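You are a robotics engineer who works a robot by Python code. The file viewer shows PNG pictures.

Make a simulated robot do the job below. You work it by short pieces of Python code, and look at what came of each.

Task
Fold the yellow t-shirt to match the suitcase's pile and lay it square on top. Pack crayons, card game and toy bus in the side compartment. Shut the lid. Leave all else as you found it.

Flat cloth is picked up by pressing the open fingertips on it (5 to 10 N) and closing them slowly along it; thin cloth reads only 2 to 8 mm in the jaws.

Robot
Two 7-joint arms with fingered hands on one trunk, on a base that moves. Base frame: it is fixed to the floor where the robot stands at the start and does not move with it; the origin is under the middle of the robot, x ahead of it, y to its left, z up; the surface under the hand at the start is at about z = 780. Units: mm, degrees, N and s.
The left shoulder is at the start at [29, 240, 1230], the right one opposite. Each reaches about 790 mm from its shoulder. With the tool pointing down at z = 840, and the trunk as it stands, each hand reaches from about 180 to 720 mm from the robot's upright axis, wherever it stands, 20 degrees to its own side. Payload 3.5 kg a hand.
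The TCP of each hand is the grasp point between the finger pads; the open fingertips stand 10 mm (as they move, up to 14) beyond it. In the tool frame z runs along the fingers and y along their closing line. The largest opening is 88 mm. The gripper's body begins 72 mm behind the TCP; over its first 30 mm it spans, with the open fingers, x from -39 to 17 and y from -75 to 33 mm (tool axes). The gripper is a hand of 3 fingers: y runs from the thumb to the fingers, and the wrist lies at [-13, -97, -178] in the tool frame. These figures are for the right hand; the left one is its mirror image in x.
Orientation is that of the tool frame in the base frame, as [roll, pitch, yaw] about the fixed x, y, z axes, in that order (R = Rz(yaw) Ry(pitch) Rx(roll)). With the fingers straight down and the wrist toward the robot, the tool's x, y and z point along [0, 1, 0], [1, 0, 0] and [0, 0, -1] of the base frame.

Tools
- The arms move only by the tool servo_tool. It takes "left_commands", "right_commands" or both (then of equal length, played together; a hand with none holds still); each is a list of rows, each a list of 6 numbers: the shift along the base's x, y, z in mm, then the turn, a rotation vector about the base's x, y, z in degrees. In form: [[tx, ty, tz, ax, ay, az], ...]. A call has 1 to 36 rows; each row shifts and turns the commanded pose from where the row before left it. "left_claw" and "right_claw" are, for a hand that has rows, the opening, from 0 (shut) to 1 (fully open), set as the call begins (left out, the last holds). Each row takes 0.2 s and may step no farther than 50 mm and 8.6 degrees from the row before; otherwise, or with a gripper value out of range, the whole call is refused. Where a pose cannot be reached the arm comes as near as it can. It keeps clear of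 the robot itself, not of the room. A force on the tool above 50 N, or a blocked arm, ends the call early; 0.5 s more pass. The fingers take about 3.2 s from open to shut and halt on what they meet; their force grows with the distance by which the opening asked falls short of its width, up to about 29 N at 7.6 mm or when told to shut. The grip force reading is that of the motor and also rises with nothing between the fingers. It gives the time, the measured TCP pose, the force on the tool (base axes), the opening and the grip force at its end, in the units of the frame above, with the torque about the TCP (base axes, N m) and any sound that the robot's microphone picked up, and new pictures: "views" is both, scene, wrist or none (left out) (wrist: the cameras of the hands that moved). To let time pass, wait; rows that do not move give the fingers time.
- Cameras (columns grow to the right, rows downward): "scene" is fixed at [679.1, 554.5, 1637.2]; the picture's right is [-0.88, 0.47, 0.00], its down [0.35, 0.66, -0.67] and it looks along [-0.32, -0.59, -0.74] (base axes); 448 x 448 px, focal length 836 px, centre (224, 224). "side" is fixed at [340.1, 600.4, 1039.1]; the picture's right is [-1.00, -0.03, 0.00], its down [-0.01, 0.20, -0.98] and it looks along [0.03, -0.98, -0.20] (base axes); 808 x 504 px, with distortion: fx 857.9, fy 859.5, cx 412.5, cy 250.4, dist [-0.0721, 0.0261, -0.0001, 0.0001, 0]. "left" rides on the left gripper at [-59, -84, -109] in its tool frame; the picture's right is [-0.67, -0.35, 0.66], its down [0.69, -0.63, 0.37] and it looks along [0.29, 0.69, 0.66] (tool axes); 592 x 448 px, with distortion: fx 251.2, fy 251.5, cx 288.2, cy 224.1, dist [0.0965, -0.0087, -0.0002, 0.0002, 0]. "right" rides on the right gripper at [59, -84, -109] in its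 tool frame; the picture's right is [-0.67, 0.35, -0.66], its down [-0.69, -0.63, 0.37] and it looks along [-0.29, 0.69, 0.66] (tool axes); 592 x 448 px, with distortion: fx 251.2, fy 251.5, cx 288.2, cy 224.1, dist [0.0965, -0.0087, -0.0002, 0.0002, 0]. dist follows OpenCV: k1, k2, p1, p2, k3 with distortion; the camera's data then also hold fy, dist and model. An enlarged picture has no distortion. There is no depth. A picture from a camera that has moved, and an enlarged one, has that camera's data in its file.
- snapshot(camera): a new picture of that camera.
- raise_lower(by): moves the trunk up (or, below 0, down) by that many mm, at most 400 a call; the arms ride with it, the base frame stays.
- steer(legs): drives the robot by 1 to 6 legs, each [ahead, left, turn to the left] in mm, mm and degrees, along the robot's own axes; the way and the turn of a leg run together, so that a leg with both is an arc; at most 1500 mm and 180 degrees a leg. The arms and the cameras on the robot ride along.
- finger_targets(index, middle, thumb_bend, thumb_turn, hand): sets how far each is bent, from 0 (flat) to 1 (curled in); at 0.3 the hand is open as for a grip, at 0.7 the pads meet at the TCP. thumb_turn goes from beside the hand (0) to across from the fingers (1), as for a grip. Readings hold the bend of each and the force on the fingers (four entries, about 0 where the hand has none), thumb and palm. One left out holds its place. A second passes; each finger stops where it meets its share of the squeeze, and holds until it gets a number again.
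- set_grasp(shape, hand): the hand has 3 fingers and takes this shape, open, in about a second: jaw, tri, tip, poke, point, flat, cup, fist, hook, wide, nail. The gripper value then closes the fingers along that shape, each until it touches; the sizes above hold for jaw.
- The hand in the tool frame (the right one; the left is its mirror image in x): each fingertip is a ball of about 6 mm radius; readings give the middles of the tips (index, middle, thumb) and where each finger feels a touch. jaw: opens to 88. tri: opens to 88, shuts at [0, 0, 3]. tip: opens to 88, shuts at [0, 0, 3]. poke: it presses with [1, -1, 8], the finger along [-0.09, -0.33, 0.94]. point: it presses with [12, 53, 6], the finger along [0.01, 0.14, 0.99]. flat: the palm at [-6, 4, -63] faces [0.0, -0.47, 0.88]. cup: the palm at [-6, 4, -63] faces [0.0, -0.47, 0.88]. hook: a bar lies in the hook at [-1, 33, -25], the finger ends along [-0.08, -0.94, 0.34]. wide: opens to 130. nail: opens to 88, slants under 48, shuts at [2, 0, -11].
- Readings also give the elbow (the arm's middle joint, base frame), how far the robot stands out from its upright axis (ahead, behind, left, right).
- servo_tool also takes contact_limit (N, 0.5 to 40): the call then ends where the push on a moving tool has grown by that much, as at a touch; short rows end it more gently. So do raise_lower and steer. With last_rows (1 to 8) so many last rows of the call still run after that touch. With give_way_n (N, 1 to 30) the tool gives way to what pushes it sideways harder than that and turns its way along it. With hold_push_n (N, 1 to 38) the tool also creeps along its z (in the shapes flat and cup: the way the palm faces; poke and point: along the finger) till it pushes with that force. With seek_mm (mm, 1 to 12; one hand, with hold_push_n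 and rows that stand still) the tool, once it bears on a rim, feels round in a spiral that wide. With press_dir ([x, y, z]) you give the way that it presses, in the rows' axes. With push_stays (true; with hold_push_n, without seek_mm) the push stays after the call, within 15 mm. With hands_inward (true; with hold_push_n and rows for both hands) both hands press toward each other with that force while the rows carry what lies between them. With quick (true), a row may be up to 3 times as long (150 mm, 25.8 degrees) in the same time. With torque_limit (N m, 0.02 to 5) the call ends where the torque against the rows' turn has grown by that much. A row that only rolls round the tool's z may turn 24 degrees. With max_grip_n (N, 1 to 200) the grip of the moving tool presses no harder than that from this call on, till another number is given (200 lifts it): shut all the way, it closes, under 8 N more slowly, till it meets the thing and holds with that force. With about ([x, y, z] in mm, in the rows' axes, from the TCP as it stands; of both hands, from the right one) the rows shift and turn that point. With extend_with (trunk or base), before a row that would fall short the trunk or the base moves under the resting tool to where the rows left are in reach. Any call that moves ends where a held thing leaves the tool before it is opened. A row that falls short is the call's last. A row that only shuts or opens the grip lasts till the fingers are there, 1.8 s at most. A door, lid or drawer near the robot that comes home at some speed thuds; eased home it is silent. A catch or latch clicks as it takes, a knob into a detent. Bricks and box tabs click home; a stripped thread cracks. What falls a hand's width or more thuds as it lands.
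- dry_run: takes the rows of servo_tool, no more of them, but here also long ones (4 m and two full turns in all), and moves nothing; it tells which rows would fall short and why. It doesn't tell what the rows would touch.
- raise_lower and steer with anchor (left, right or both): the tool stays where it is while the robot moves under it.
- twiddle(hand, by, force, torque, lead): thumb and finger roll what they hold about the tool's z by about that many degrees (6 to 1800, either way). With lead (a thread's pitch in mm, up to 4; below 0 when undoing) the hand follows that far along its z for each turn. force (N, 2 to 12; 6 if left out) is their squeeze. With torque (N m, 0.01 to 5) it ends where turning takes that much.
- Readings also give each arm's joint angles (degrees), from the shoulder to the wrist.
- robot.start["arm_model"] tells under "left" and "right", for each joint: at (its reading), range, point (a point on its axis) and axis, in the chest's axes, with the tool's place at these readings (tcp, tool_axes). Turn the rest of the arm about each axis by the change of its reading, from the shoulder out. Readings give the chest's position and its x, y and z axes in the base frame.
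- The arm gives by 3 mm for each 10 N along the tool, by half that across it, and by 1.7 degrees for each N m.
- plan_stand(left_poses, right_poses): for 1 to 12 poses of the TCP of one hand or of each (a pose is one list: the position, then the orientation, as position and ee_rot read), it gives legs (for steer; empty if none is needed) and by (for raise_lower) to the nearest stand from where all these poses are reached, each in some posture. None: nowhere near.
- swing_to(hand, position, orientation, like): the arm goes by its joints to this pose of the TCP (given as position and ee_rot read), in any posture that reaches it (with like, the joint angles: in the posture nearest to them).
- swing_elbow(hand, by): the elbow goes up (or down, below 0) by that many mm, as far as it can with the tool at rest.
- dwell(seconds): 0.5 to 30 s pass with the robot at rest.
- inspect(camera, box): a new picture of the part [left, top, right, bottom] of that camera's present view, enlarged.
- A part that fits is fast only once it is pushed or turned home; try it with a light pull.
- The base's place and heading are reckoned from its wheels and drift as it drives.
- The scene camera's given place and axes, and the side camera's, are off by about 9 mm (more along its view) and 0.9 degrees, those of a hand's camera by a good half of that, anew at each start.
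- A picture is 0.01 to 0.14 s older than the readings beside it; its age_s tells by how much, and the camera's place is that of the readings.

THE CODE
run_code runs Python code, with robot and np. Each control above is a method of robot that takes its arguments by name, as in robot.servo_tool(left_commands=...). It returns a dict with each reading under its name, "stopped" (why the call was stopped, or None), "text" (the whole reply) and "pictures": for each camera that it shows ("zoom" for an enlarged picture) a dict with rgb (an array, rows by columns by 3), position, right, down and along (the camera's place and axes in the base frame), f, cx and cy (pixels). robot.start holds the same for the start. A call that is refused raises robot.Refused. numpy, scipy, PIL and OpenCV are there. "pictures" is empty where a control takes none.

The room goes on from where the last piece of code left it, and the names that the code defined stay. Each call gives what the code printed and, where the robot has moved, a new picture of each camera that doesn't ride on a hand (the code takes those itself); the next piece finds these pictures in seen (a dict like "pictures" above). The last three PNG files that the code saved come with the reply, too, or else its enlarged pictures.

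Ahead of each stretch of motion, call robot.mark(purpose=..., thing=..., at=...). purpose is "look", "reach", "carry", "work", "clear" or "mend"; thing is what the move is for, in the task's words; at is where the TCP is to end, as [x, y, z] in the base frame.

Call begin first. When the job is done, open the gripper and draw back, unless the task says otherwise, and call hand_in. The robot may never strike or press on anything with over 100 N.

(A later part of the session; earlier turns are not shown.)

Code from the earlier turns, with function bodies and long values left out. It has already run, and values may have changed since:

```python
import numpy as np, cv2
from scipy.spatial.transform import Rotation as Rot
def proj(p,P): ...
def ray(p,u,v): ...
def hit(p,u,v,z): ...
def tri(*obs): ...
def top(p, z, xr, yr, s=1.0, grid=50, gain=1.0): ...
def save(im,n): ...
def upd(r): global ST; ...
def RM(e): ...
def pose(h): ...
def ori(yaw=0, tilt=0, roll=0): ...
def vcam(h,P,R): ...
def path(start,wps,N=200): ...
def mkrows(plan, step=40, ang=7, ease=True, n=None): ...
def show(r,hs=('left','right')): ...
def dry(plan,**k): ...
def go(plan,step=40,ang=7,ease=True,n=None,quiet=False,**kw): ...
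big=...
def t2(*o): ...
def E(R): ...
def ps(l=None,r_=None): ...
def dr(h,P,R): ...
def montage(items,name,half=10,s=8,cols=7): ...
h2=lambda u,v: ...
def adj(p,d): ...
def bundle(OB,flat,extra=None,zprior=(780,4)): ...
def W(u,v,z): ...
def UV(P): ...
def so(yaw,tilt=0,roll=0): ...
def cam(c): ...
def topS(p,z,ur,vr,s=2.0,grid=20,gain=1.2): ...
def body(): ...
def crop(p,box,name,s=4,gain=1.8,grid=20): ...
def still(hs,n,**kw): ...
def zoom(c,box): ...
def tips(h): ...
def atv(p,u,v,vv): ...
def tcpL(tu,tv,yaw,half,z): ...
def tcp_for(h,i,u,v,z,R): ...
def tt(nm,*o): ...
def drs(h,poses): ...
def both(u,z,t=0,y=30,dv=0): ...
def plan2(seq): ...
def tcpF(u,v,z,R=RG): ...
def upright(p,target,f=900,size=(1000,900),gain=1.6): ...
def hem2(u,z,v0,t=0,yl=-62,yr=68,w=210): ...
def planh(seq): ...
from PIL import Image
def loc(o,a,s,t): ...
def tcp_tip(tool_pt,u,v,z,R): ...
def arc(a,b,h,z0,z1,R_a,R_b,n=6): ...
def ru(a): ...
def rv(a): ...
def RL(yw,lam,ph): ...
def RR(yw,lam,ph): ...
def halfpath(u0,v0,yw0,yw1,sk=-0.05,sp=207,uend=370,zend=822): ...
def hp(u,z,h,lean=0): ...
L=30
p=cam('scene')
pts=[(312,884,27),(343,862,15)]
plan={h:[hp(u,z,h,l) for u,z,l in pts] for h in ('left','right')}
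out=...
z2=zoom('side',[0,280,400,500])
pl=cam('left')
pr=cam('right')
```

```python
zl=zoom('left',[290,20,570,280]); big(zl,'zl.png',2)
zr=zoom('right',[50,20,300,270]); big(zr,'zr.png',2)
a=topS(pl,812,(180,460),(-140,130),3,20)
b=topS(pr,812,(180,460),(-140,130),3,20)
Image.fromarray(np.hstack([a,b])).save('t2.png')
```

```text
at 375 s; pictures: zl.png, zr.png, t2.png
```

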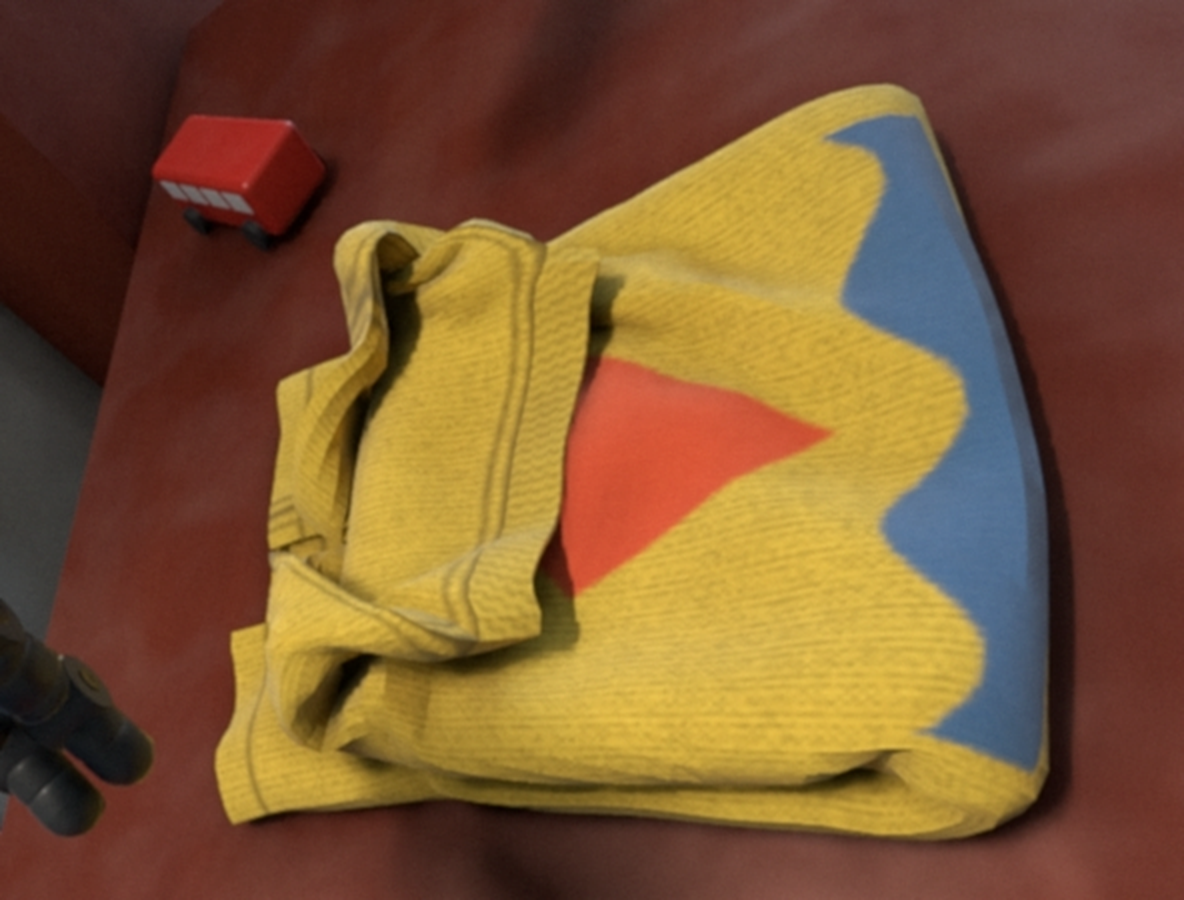

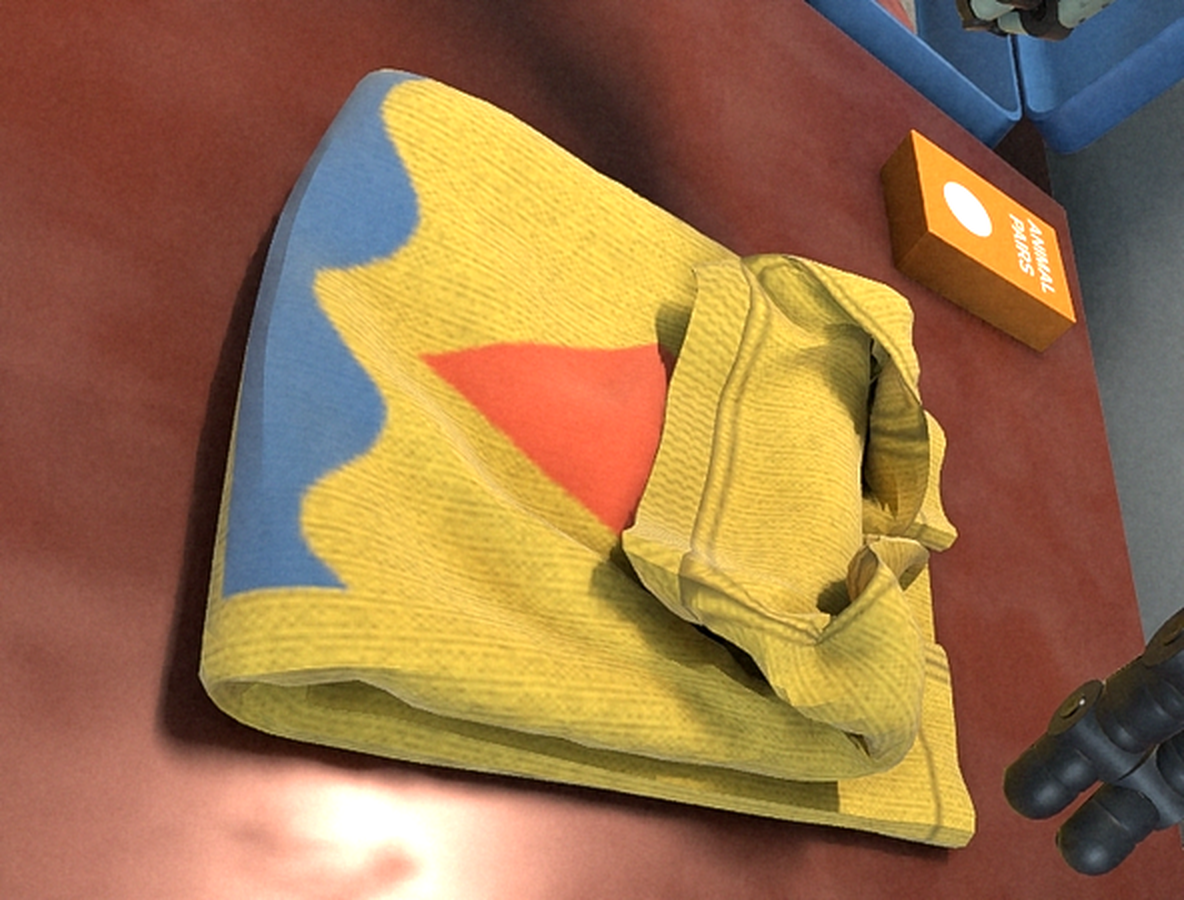

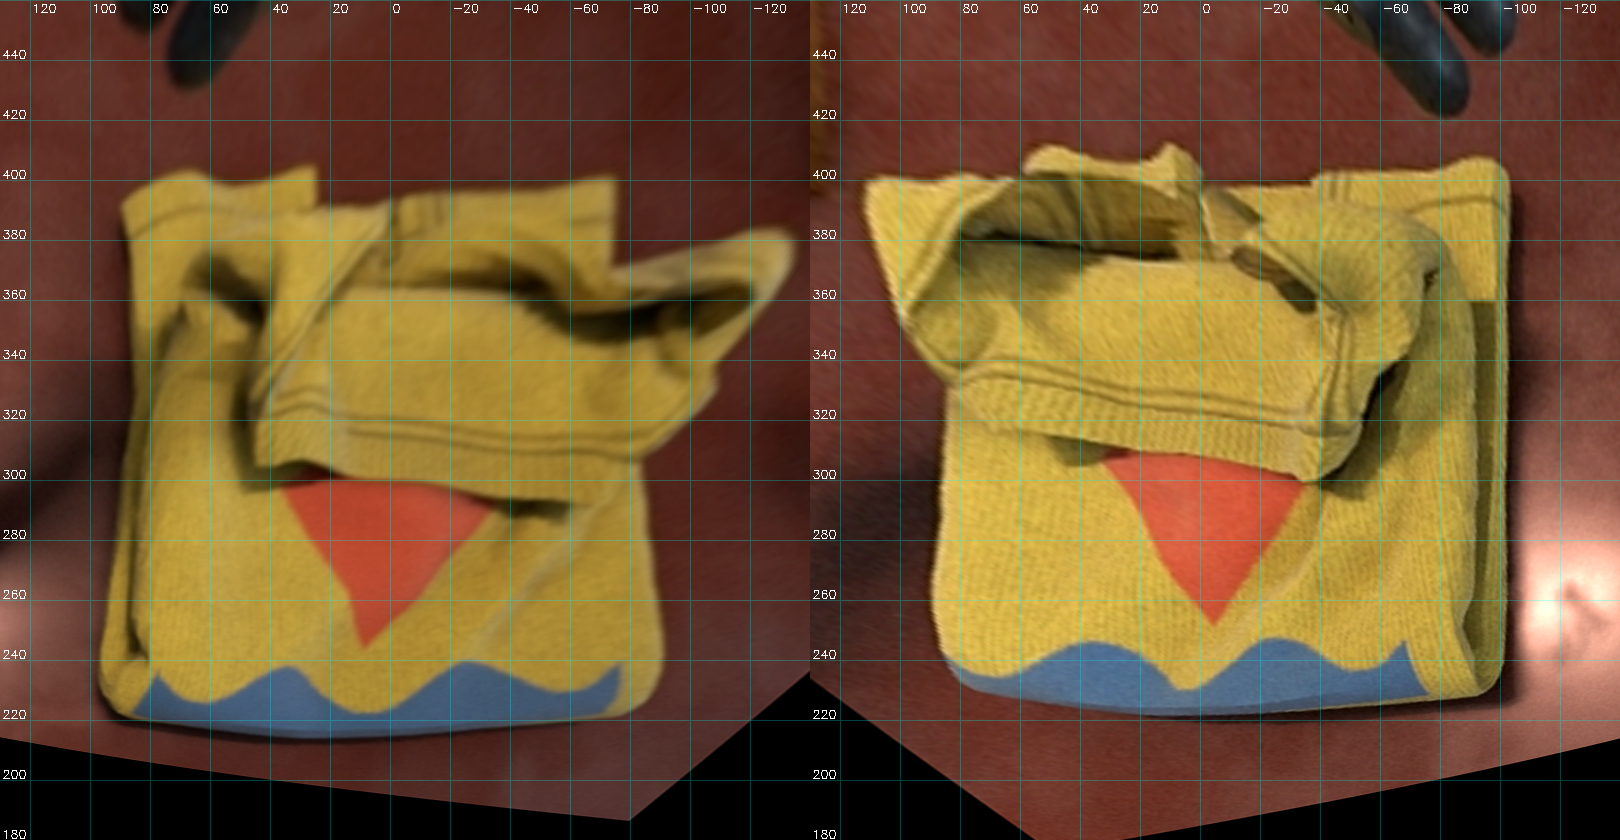

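```python
tt('R tip',(zl,2,597,252),(zr,2,622,533),(z2,1.5,590,238))
tt('L tip',(zl,2,540,637),(zr,2,693,265),(z2,1.5,365,385))
tt('apex',(zl,2,832,433),(zr,2,420,356),(z2,1.5,660,405))
tt('blueL',(zl,2,918,735),(z2,1.5,578,478))
tt('blueR',(zl,2,822,140),(zr,2,347,586),(z2,1.5,778,271))
tt('Rpeak',(zl,2,372,225),(z2,1.5,425,123))
tt('red top',(zl,2,603,357),(z2,1.5,555,322))
tt('hemR',(zl,2,280,380),(zr,2,972,838))
tt('hemL',(zl,2,233,823),(zr,2,905,300))
```

```text
R tip [288.7 -49.6] 830.9 [3.4, 4.0, 0.9]
L tip [304.6  51.4] 823.8 [4.4, 5.3, 0.9]
apex [248.8   2.9] 803.2 [4.1, 4.1, 0.3]
blueL [237.   79.9] 815.3 [0.9, 0.9]
blueR [242.3 -70.7] 816.3 [3.1, 4.1, 1.1]
Rpeak [337.3 -61. ] 858.7 [3.4, 3.4]
red top [291.1 -32.8] 811.3 [1.2, 1.2]
hemR [416.7 -93.8] 796.3 [2.7, 2.7]
hemL [386.4  92.2] 822.2 [2.5, 2.5]
at 375 s; pictures: none, as the robot has not moved
```

```python
Rp=so(-30,28); Ran=so(45,0)
th=[0,-37,2.5]
app={'left':[(tcp_tip(th,270,50,880,so(-38,15)),so(-38,15)),(tcp_tip(th,272,12,835,Rp),Rp)],
     'right':[(W(265,-90,870),so(48,0)),(W(250,-62,815),Ran)]}
full={'left':app['left']+[(tcp_tip(th,280,10,815,Rp),Rp),(tcp_tip(th,300,10,815,Rp),Rp),(tcp_tip(th,405,4,822,Rp),Rp)],
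      'right':app['right']+[(W(250,-62,797),Ran),(W(250,-62,797),Ran),(W(228,-62,797),Ran)]}
d=dry(full)
```

```text
every row is in reach
left fingertips at the last pose, as now bent (base frame): [[709.0, -69.0, 852.0], [717.0, -58.0, 852.0], [671.0, -35.0, 826.0]]
right fingertips at the last pose, as now bent (base frame): [[501.0, -56.0, 794.0], [510.0, -67.0, 793.0], [460.0, -95.0, 795.0]]
at 375 s; pictures: scene, side
```

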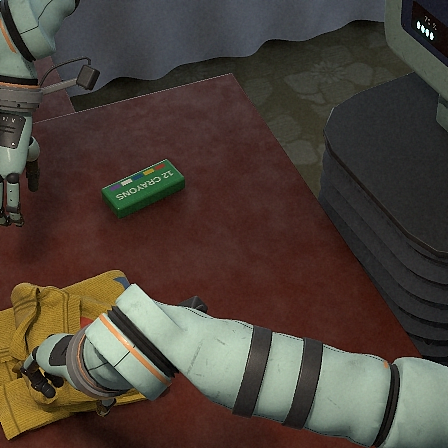

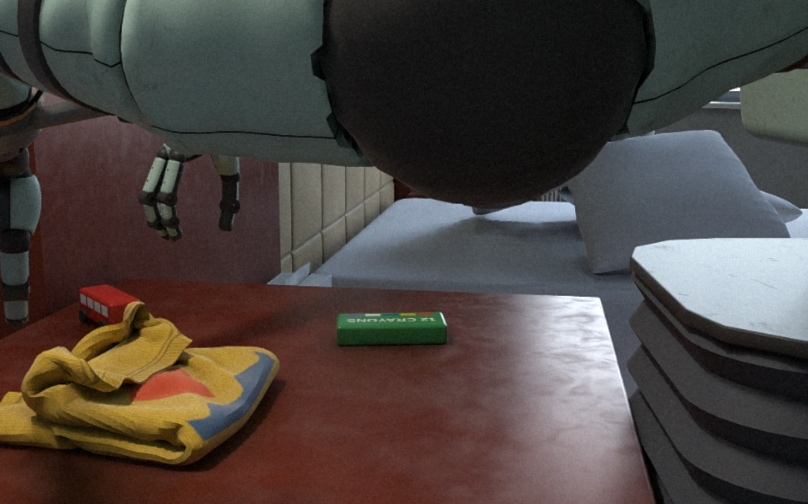

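```python
th=[0,-50,1]
app={'left':[(tcp_tip(th,268,50,870,so(-38,15)),so(-38,15)),(tcp_tip(th,276,11,822,Rp),Rp)],
     'right':[(W(268,-85,870),so(48,0)),(W(254,-60,812),Ran)]}
d=dry(app)
robot.mark(purpose='work',thing='yellow t-shirt',at=list(tcp_tip(th,405,4,822,Rp)))
r=go(app,left_claw=1.0,right_claw=0.35,n=9)
r=robot.servo_tool(right_commands=[[0]*6]*7,hold_push_n=4,push_stays=True); upd(r); show(r)
print(tips('left'),tips('right'))
z2=zoom('side',[0,280,400,500]); big(z2,'z2.png',1.5)
pl=cam('left'); pr=cam('right')
Image.fromarray(np.hstack([pl['rgb'],pr['rgb']])).resize((1776,672)).save('lr.png')
```

```text
every row is in reach
left fingertips at the last pose, as now bent (base frame): [[592.0, -55.0, 857.0], [600.0, -44.0, 857.0], [554.0, -21.0, 831.0]]
right fingertips at the last pose, as now bent (base frame): [[527.0, -57.0, 809.0], [536.0, -68.0, 808.0], [486.0, -96.0, 810.0]]
t 377.7 stopped: None
  left [572.8, -35.8, 846.5] [152.1, 0.1, 53.5] F [1.9, -0.8, 1.6] gap 87.8 grip 0.0
  right [508.2, -77.9, 812.1] [-179.9, 0.1, 128.7] F [1.0, 0.4, -0.2] gap 31.6 grip 0.1
   ["left joints allow a turn about the tool's z of: [30.0, -40.0]", "right joints allow a turn about the tool's z of: [60.0, -200.0]"]
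t 379.5 stopped: None
  left [572.8, -35.7, 846.6] [152.1, 0.1, 53.5] F [1.8, -0.8, 1.5] gap 87.8 grip 0.0
  right [508.7, -77.4, 804.9] [-179.9, 0.2, 128.7] F [-0.1, 0.5, 1.8] gap 31.6 grip 0.0
   ["right joints allow a turn about the tool's z of: [60.0, -140.0]"]
[[348.3, -37.7, 867.6], [356.4, -25.5, 867.4], [274.5, 10.7, 821.9]] [[264.8, -40.8, 801.4], [275.0, -50.7, 801.9], [237.4, -75.1, 802.8]]
at 380 s; pictures: scene, side, z2.png, lr.png
```

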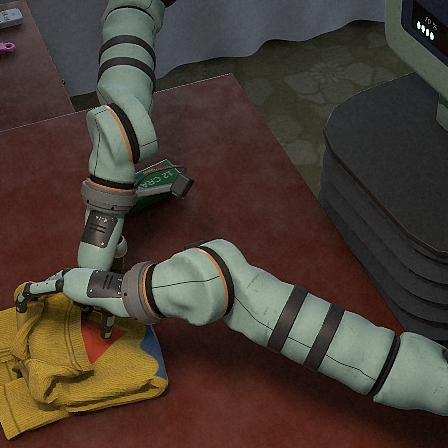

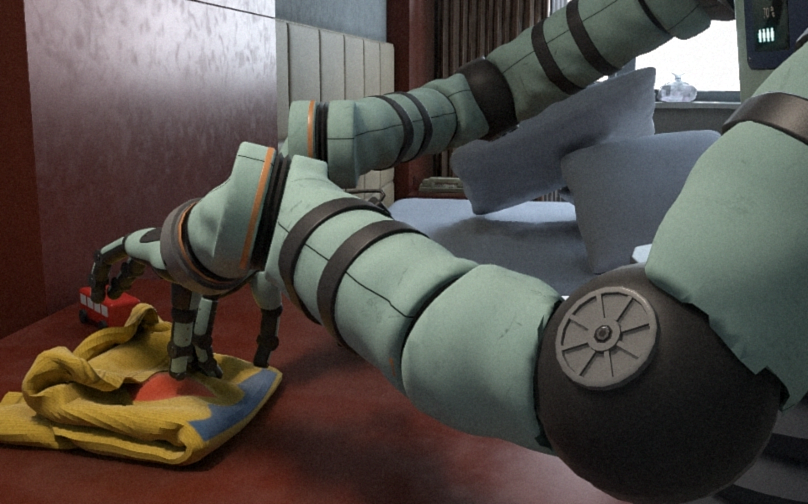

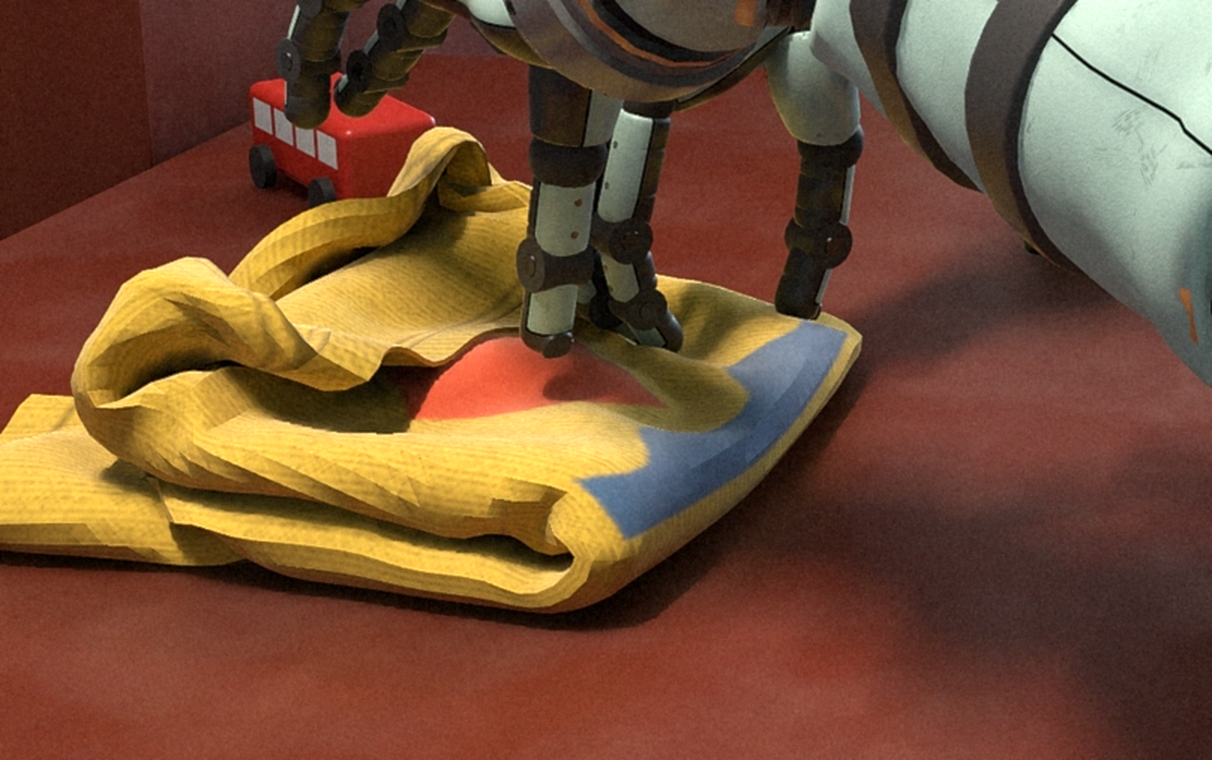

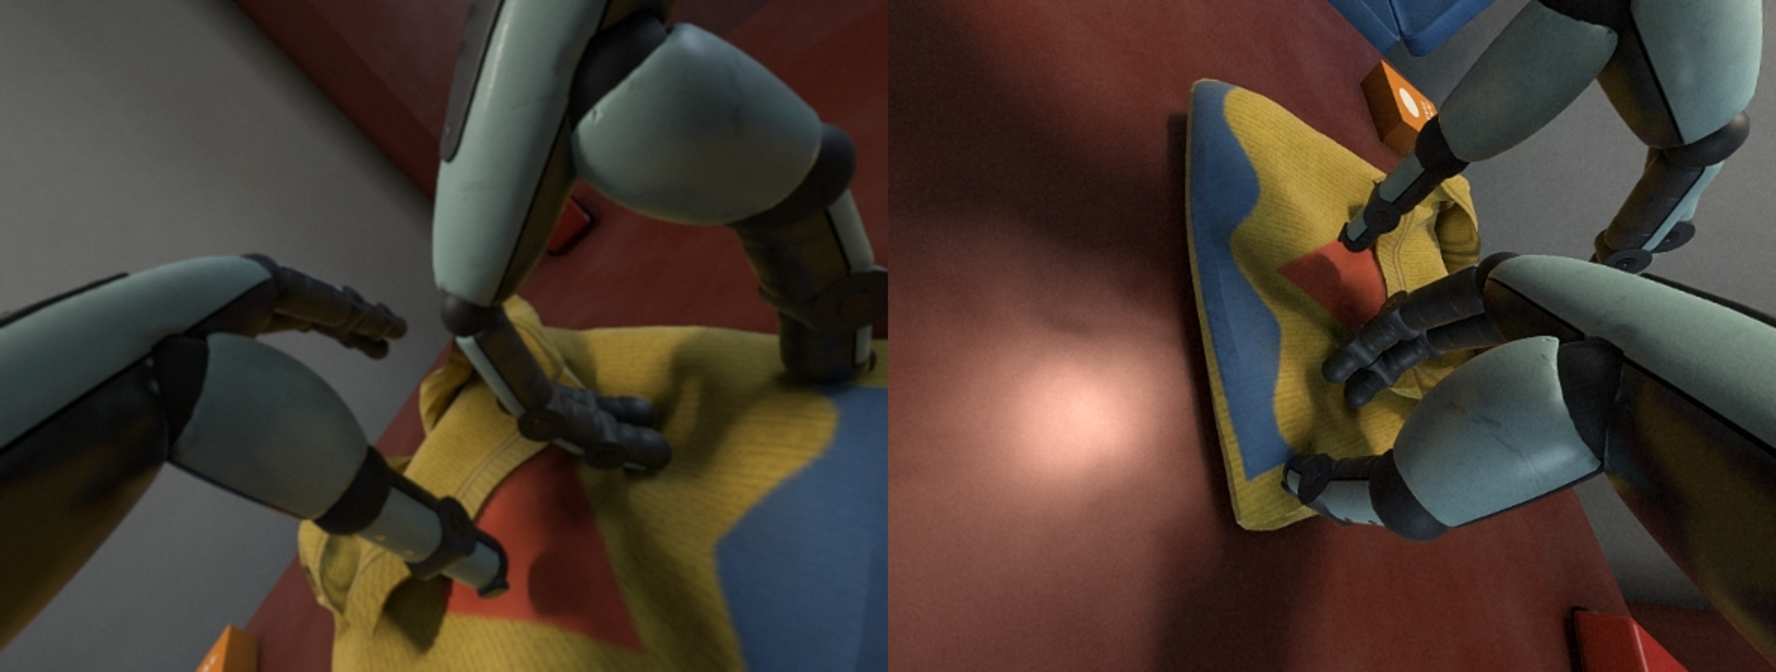

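```python
r=go({'left':[(tcp_for('left',2,281,10,812,Rp),Rp)],'right':[(W(254,-60,797),Ran)]},n=3)
plan={'left':[(tcp_for('left',2,305,9,813,Rp),Rp),(tcp_for('left',2,355,7,817,Rp),Rp),(tcp_for('left',2,400,4,820,Rp),Rp)],
      'right':[(W(254,-60,797),Ran),(W(244,-60,797),Ran),(W(232,-60,797),Ran)]}
d=dry(plan)
r=go(plan,step=14)
z2=zoom('side',[0,280,400,500]); big(z2,'z2.png',1.5)
pl=cam('left'); pr=cam('right')
Image.fromarray(np.hstack([pl['rgb'],pr['rgb']])).resize((1776,672)).save('lr.png')
```

```text
t 380.7 stopped: None
  left [579.4, -36.6, 836.9] [151.7, -0.1, 53.4] F [1.0, -0.5, 1.3] gap 87.8 grip 0.0
  right [508.2, -77.9, 797.7] [179.6, -0.1, 128.2] F [-0.2, 1.0, 4.3] gap 31.6 grip 0.1
   ["left joints allow a turn about the tool's z of: [30.0, -40.0]", "right joints allow a turn about the tool's z of: [60.0, -130.0]"]
every row is in reach
left fingertips at the last pose, as now bent (base frame): [[730.0, -87.0, 866.0], [739.0, -76.0, 865.0], [662.0, -31.0, 820.0]]
right fingertips at the last pose, as now bent (base frame): [[501.0, -59.0, 792.0], [509.0, -70.0, 792.0], [470.0, -90.0, 793.0]]
t 383.9 stopped: None
  left [697.3, -56.5, 844.6] [152.2, 0.1, 53.8] F [0.4, -1.6, 1.7] gap 87.8 grip 0.0
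  right [488.2, -75.7, 797.7] [179.8, 0.0, 128.6] F [2.1, 0.9, 5.3] gap 27.8 grip 0.1
   ["left joints allow a turn about the tool's z of: [0.0, 0.0]", "right joints allow a turn about the tool's z of: [110.0, -150.0]"]
at 385 s; pictures: scene, side, z2.png, lr.png
```

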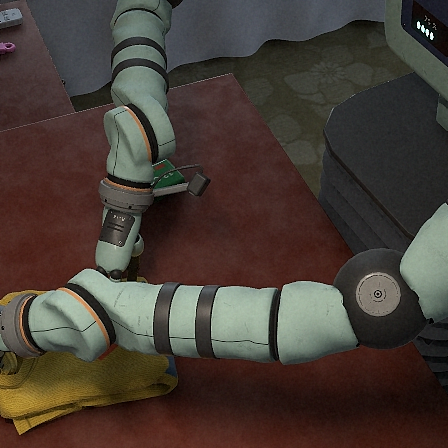

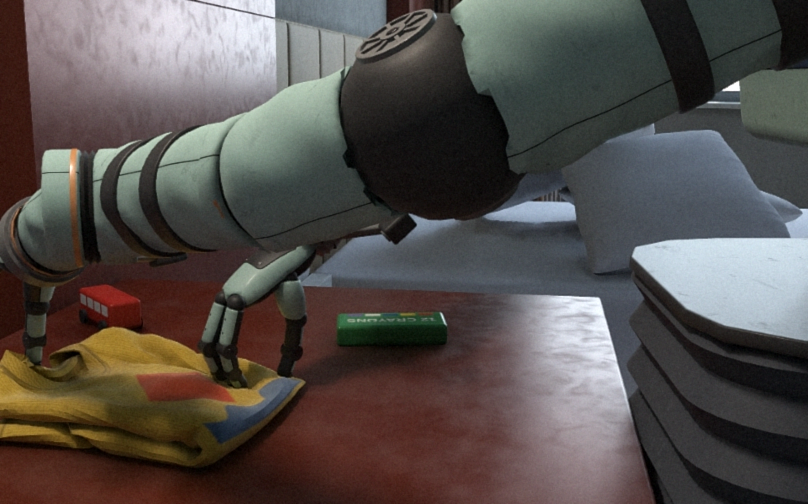

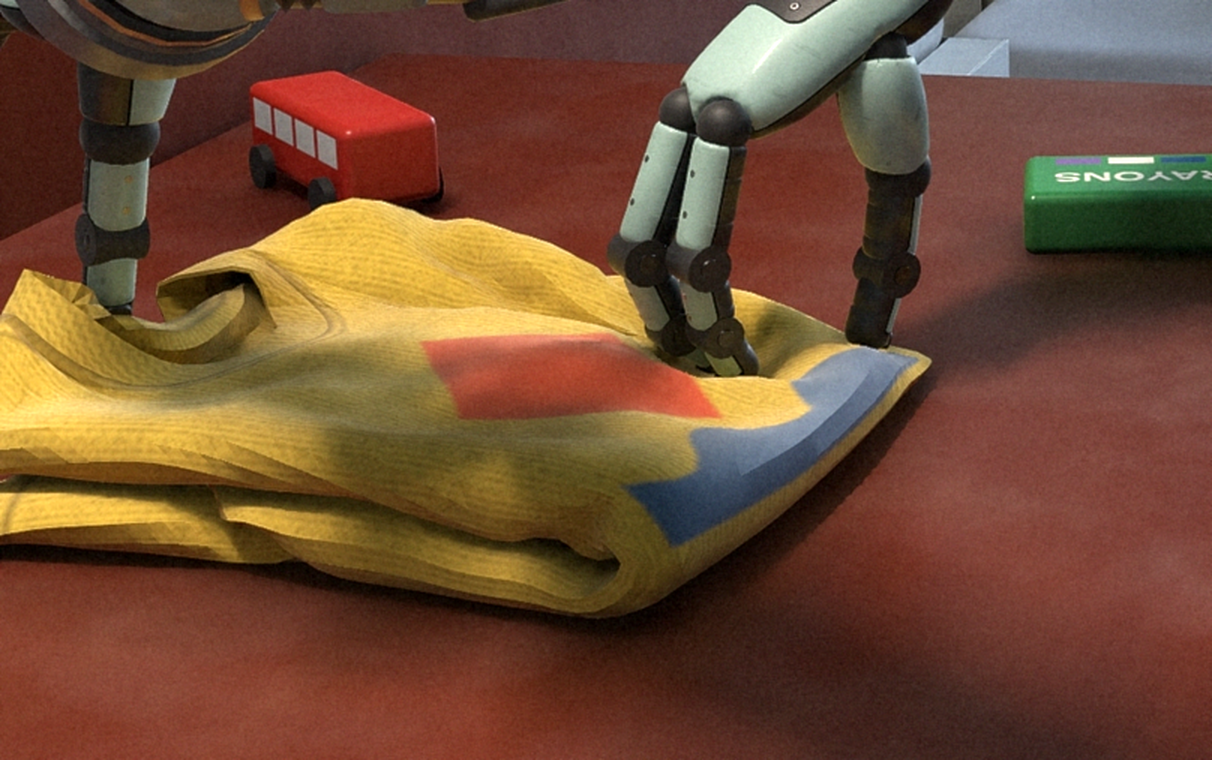

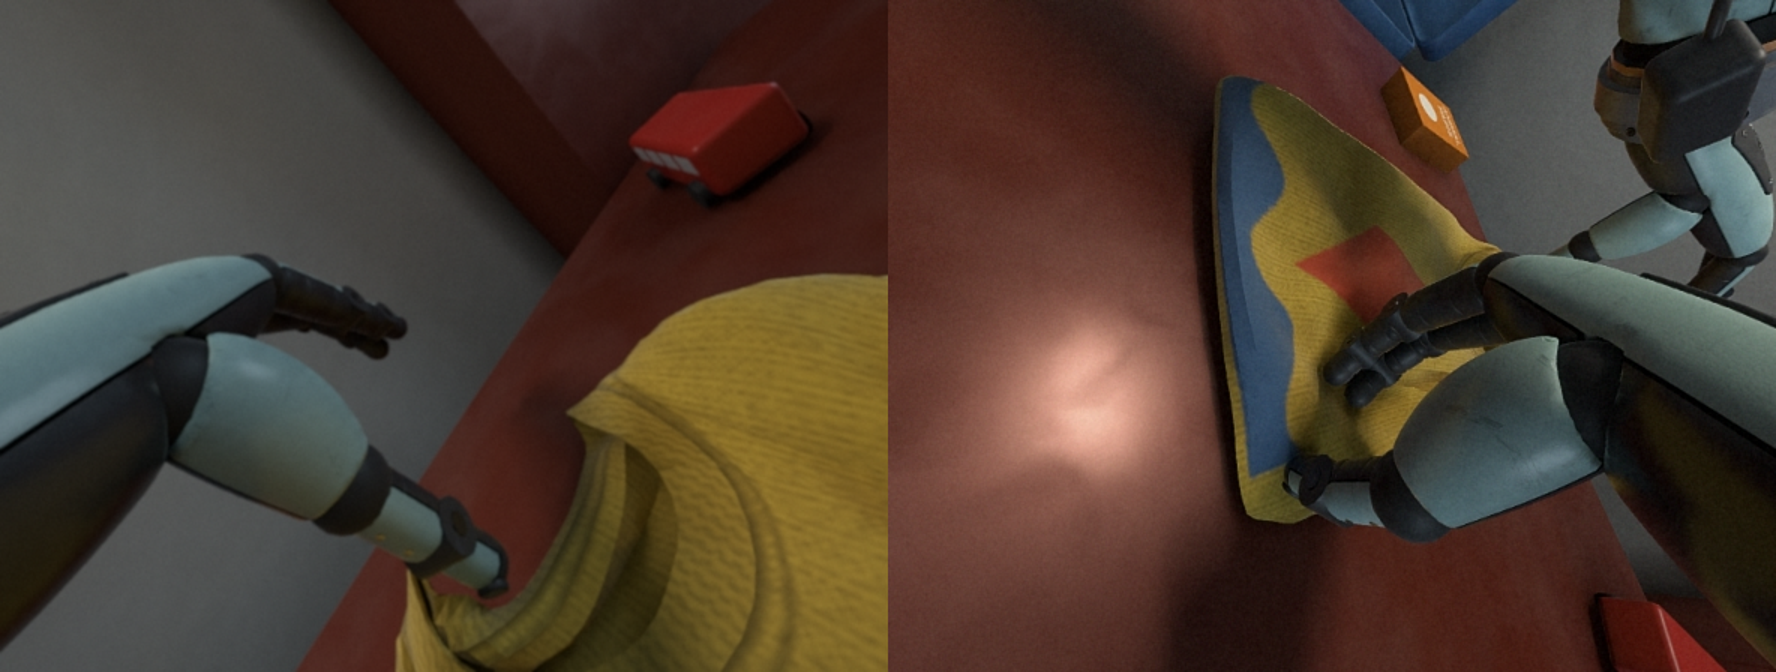

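```python
B0=np.array([4.1,-0.2,0]); 
def virt(poses,bx,by,th_):
    Rz=Rot.from_euler('z',-th_,degrees=True)
    b=np.array([B0[0]+bx,B0[1]+by,0])
    return [(Rz.apply(np.array(P)-b)+B0,Rz*R) for P,R in poses]
def A(tilt=-33,lam=0,yw=90): return rv(-lam)*so(yw,tilt)
pre=[(W(380,40,900),so(-20,20))]
res={}
for name,Gs,Ge in [('A0',A(-33,0),A(-33,0)),('A15',A(-33,15),A(-33,15)),('A25',A(-33,25),A(-33,25)),('A15-20',A(-33,15),A(-20,15)),('A70',A(-33,15,70),A(-33,15,70)),('A60',A(-33,10,60),A(-33,10,60))]:
    for st in [(0,0,0),(-20,45,-30),(-20,35,-50)]:
        path=[(W(305,110,860),Gs),(W(305,70,803),Gs),(W(300,200,860),Gs),(W(305,400,870),Ge),(W(335,535,815),Ge)]
        if st==(0,0,0): path=path[:4]
        t=drs('left',pre+virt(path,*st))
        print(name,st,t[:170])
```

```text
A0 (0, 0, 0) every row is in reach
A0 (-20, 45, -30) every row is in reach
A0 (-20, 35, -50) left hand would fall short: row 6 (row 6: the arm is stretched; short by 5.0 mm and 0.0 degrees; the last pose is in reach with the trunk moved by -50.0 mm; with extend_w
A15 (0, 0, 0) every row is in reach
A15 (-20, 45, -30) every row is in reach
A15 (-20, 35, -50) every row is in reach
A25 (0, 0, 0) every row is in reach
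A25 (-20, 45, -30) every row is in reach
A25 (-20, 35, -50) every row is in reach
A15-20 (0, 0, 0) every row is in reach
A15-20 (-20, 45, -30) every row is in reach
A15-20 (-20, 35, -50) every row is in reach
A70 (0, 0, 0) every row is in reach
A70 (-20, 45, -30) every row is in reach
A70 (-20, 35, -50) every row is in reach
A60 (0, 0, 0) every row is in reach
A60 (-20, 45, -30) every row is in reach
A60 (-20, 35, -50) every row is in reach
at 385 s; pictures: scene, side
```

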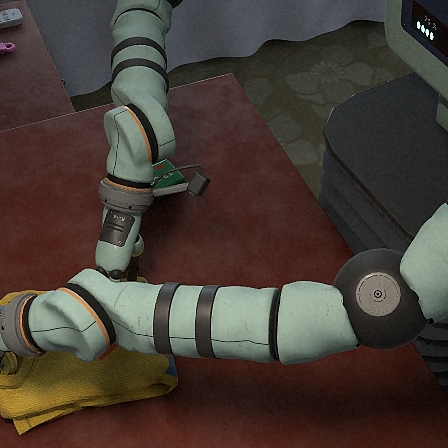

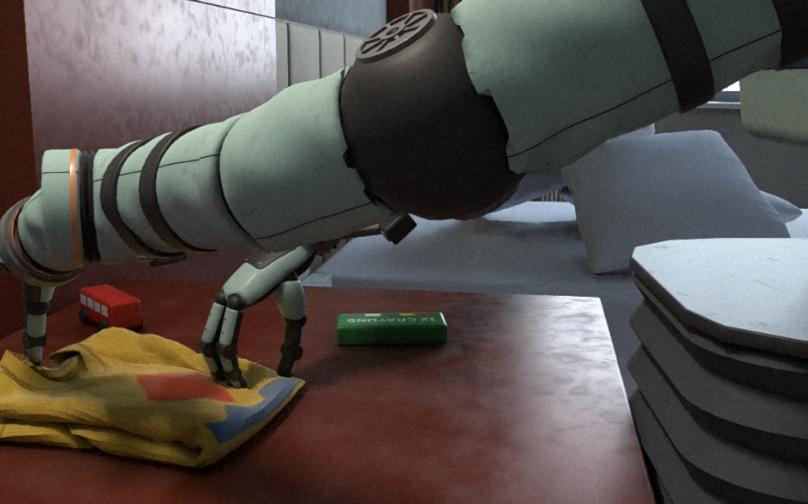

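```python
zs=zoom('side',[60,275,165,345]); big(zs,'zs.png',1.3)
zl=zoom('left',[410,40,550,150]); big(zl,'zl.png',1.8)
zc=zoom('scene',[90,140,200,230]); big(zc,'zc.png',2)
```

```text
at 385 s; pictures: zs.png, zl.png, zc.png
```

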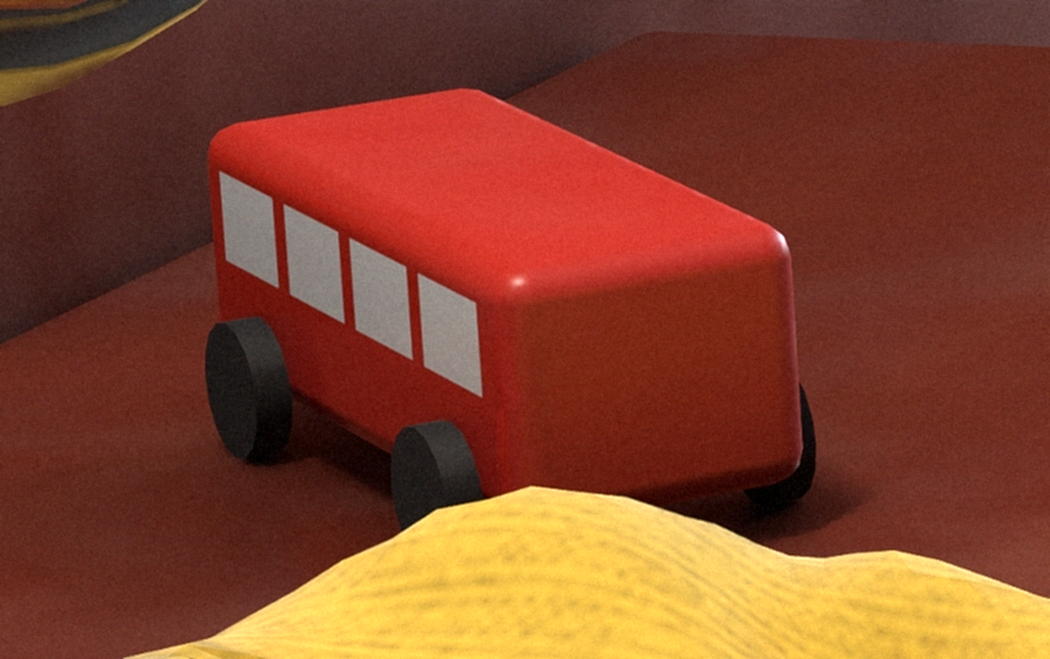

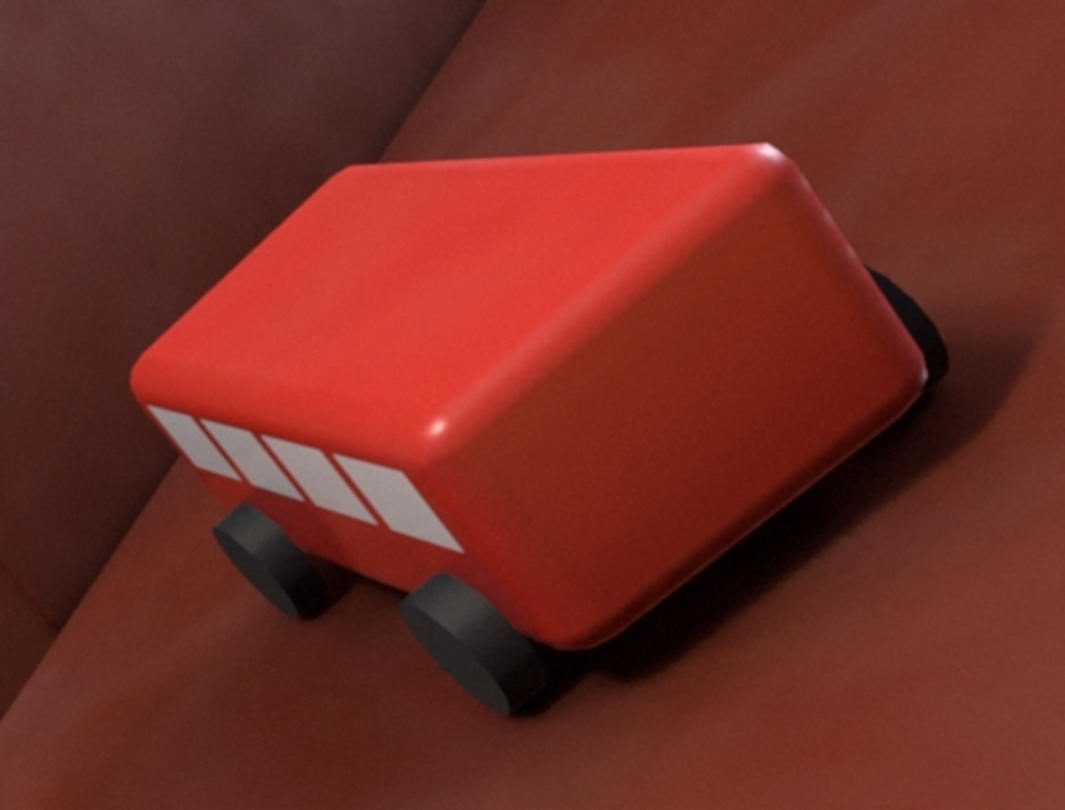

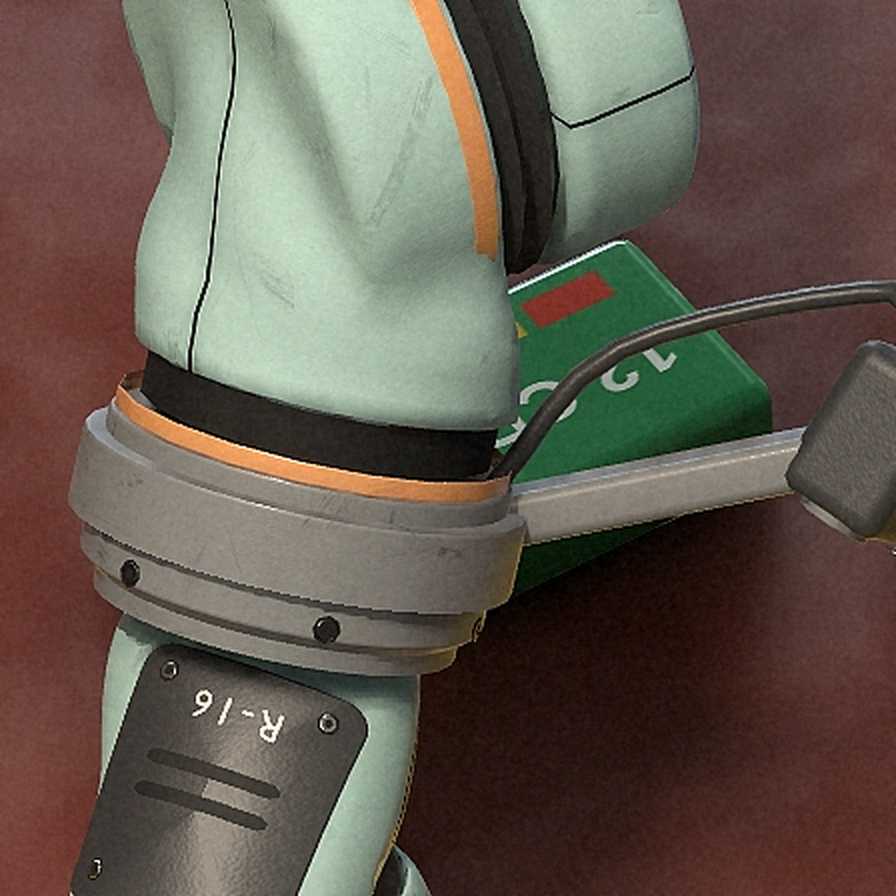

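```python
for nm,a,b in [('c1',(512,290),(432,445)),('c2',(785,235),(778,150)),('c3',(478,90),(348,168)),('c4',(213,135),(133,372)),('w1',(420,275),(335,456)),('w2',(220,172),(148,406))]:
    tt(nm,(zs,1.3,*a),(zl,1.8,*b))
for z in (815,820):
    print(z,[np.round(hit(zl,a/1.8,b/1.8,z)[:2]) for a,b in [(432,445),(778,150),(348,168),(133,372)]])
print([np.round(hit(zl,a/1.8,b/1.8,780)[:2]) for a,b in [(515,712),(303,617),(940,380)]])
print([np.round(hit(zs,a/1.3,b/1.3,780)[:2]) for a,b in [(255,463),(775,512)]])
```

```text
c1 [ 434.5 -191.5] 814.8 [2.2, 2.2]
c2 [ 405.  -198.8] 821.2 [2.5, 2.5]
c3 [ 485.4 -279. ] 814.3 [1.9, 1.9]
c4 [ 507.  -255.8] 813.5 [1.9, 1.9]
w1 [ 453.1 -205.3] 811.9 [2.1, 2.1]
w2 [ 501.6 -247.4] 811.3 [1.9, 1.9]
815 [array([ 670., -225.]), array([ 647., -247.]), array([ 709., -313.]), array([ 731., -291.])]
820 [array([ 663., -214.]), array([ 642., -235.]), array([ 700., -297.]), array([ 721., -276.])]
[array([ 683., -232.]), array([ 722., -273.]), array([ 652., -262.])]
[array([ 729., -284.]), array([ 661., -266.])]
at 385 s; pictures: none, as the robot has not moved
```

```python
plan={'left':[(W(425,-8,885),so(-25,25)),(W(370,60,905),so(10,5))]}
p2={'left':[(W(320,120,890),so(55,-18)),(W(300,135,860),A(-33,0,84))]}
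d=dry({'left':plan['left']+p2['left']})
robot.mark(purpose='reach',thing='yellow t-shirt',at=list(W(300,75,803)))
r=go(plan,left_claw=0.8)
pl=cam('left'); pr=cam('right'); p=cam('scene')
Image.fromarray(np.hstack([pl['rgb'],pr['rgb']])).resize((1776,672)).save('lr.png')
a=topS(pl,803,(160,480),(-140,140),3,20)
b=topS(p,795,(160,480),(-140,140),3,20)
Image.fromarray(np.hstack([a,b])).save('t2.png')
z2=zoom('side',[0,280,400,500]); big(z2,'z2.png',1.5)
```

```text
Traceback (most recent call last):
  File "code152", line 3, in <module>
    d=dry({'left':plan['left']+p2['left']})
  File "code4", line 58, in dry
    r=robot.dry_run(**mkrows(plan,**k)); print(r['text']); return r
                      ~~~~~~^^^^^^^^^^
  File "code4", line 31, in mkrows
    D={h:path(pose(h),w) for h,w in plan.items()}
         ~~~~^^^^^^^^^^^
TypeError: 'list' object is not callable
at 385 s; pictures: none, as the robot has not moved
```

```python
def path(start,wps,N=200):
    Ps=[np.array(start[0],float)]+[np.array(w[0],float) for w in wps]; Rs=[start[1]]
    for w in wps: Rs.append(w[1] if w[1] is not None else Rs[-1])
    return np.array(Ps),Rs
plan={'left':[(W(425,-8,885),so(-25,25)),(W(370,60,905),so(10,5))]}
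p2={'left':[(W(320,120,890),so(55,-18)),(W(300,135,860),A(-33,0,84))]}
d=dry({'left':plan['left']+p2['left']})
robot.mark(purpose='reach',thing='yellow t-shirt',at=list(W(300,75,803)))
r=go(plan,left_claw=0.8)
pl=cam('left'); pr=cam('right'); p=cam('scene')
Image.fromarray(np.hstack([pl['rgb'],pr['rgb']])).resize((1776,672)).save('lr.png')
a=topS(pl,803,(160,480),(-140,140),3,20)
b=topS(p,795,(160,480),(-140,140),3,20)
Image.fromarray(np.hstack([a,b])).save('t2.png')
z2=zoom('side',[0,280,400,500]); big(z2,'z2.png',1.5)
```

```text
every row is in reach
left fingertips at the last pose, as now bent (base frame): [[590.0, 149.0, 832.0], [577.0, 152.0, 830.0], [567.0, 69.0, 886.0]]
t 387.7 stopped: None
  left [637.4, 28.5, 905.1] [175.0, 0.0, 93.2] F [-0.5, 0.2, 2.1] gap 72.6 grip 0.0
   ["left joints allow a turn about the tool's z of: [90.0, -60.0]"]
at 388 s; pictures: scene, side, lr.png, t2.png, z2.png
```

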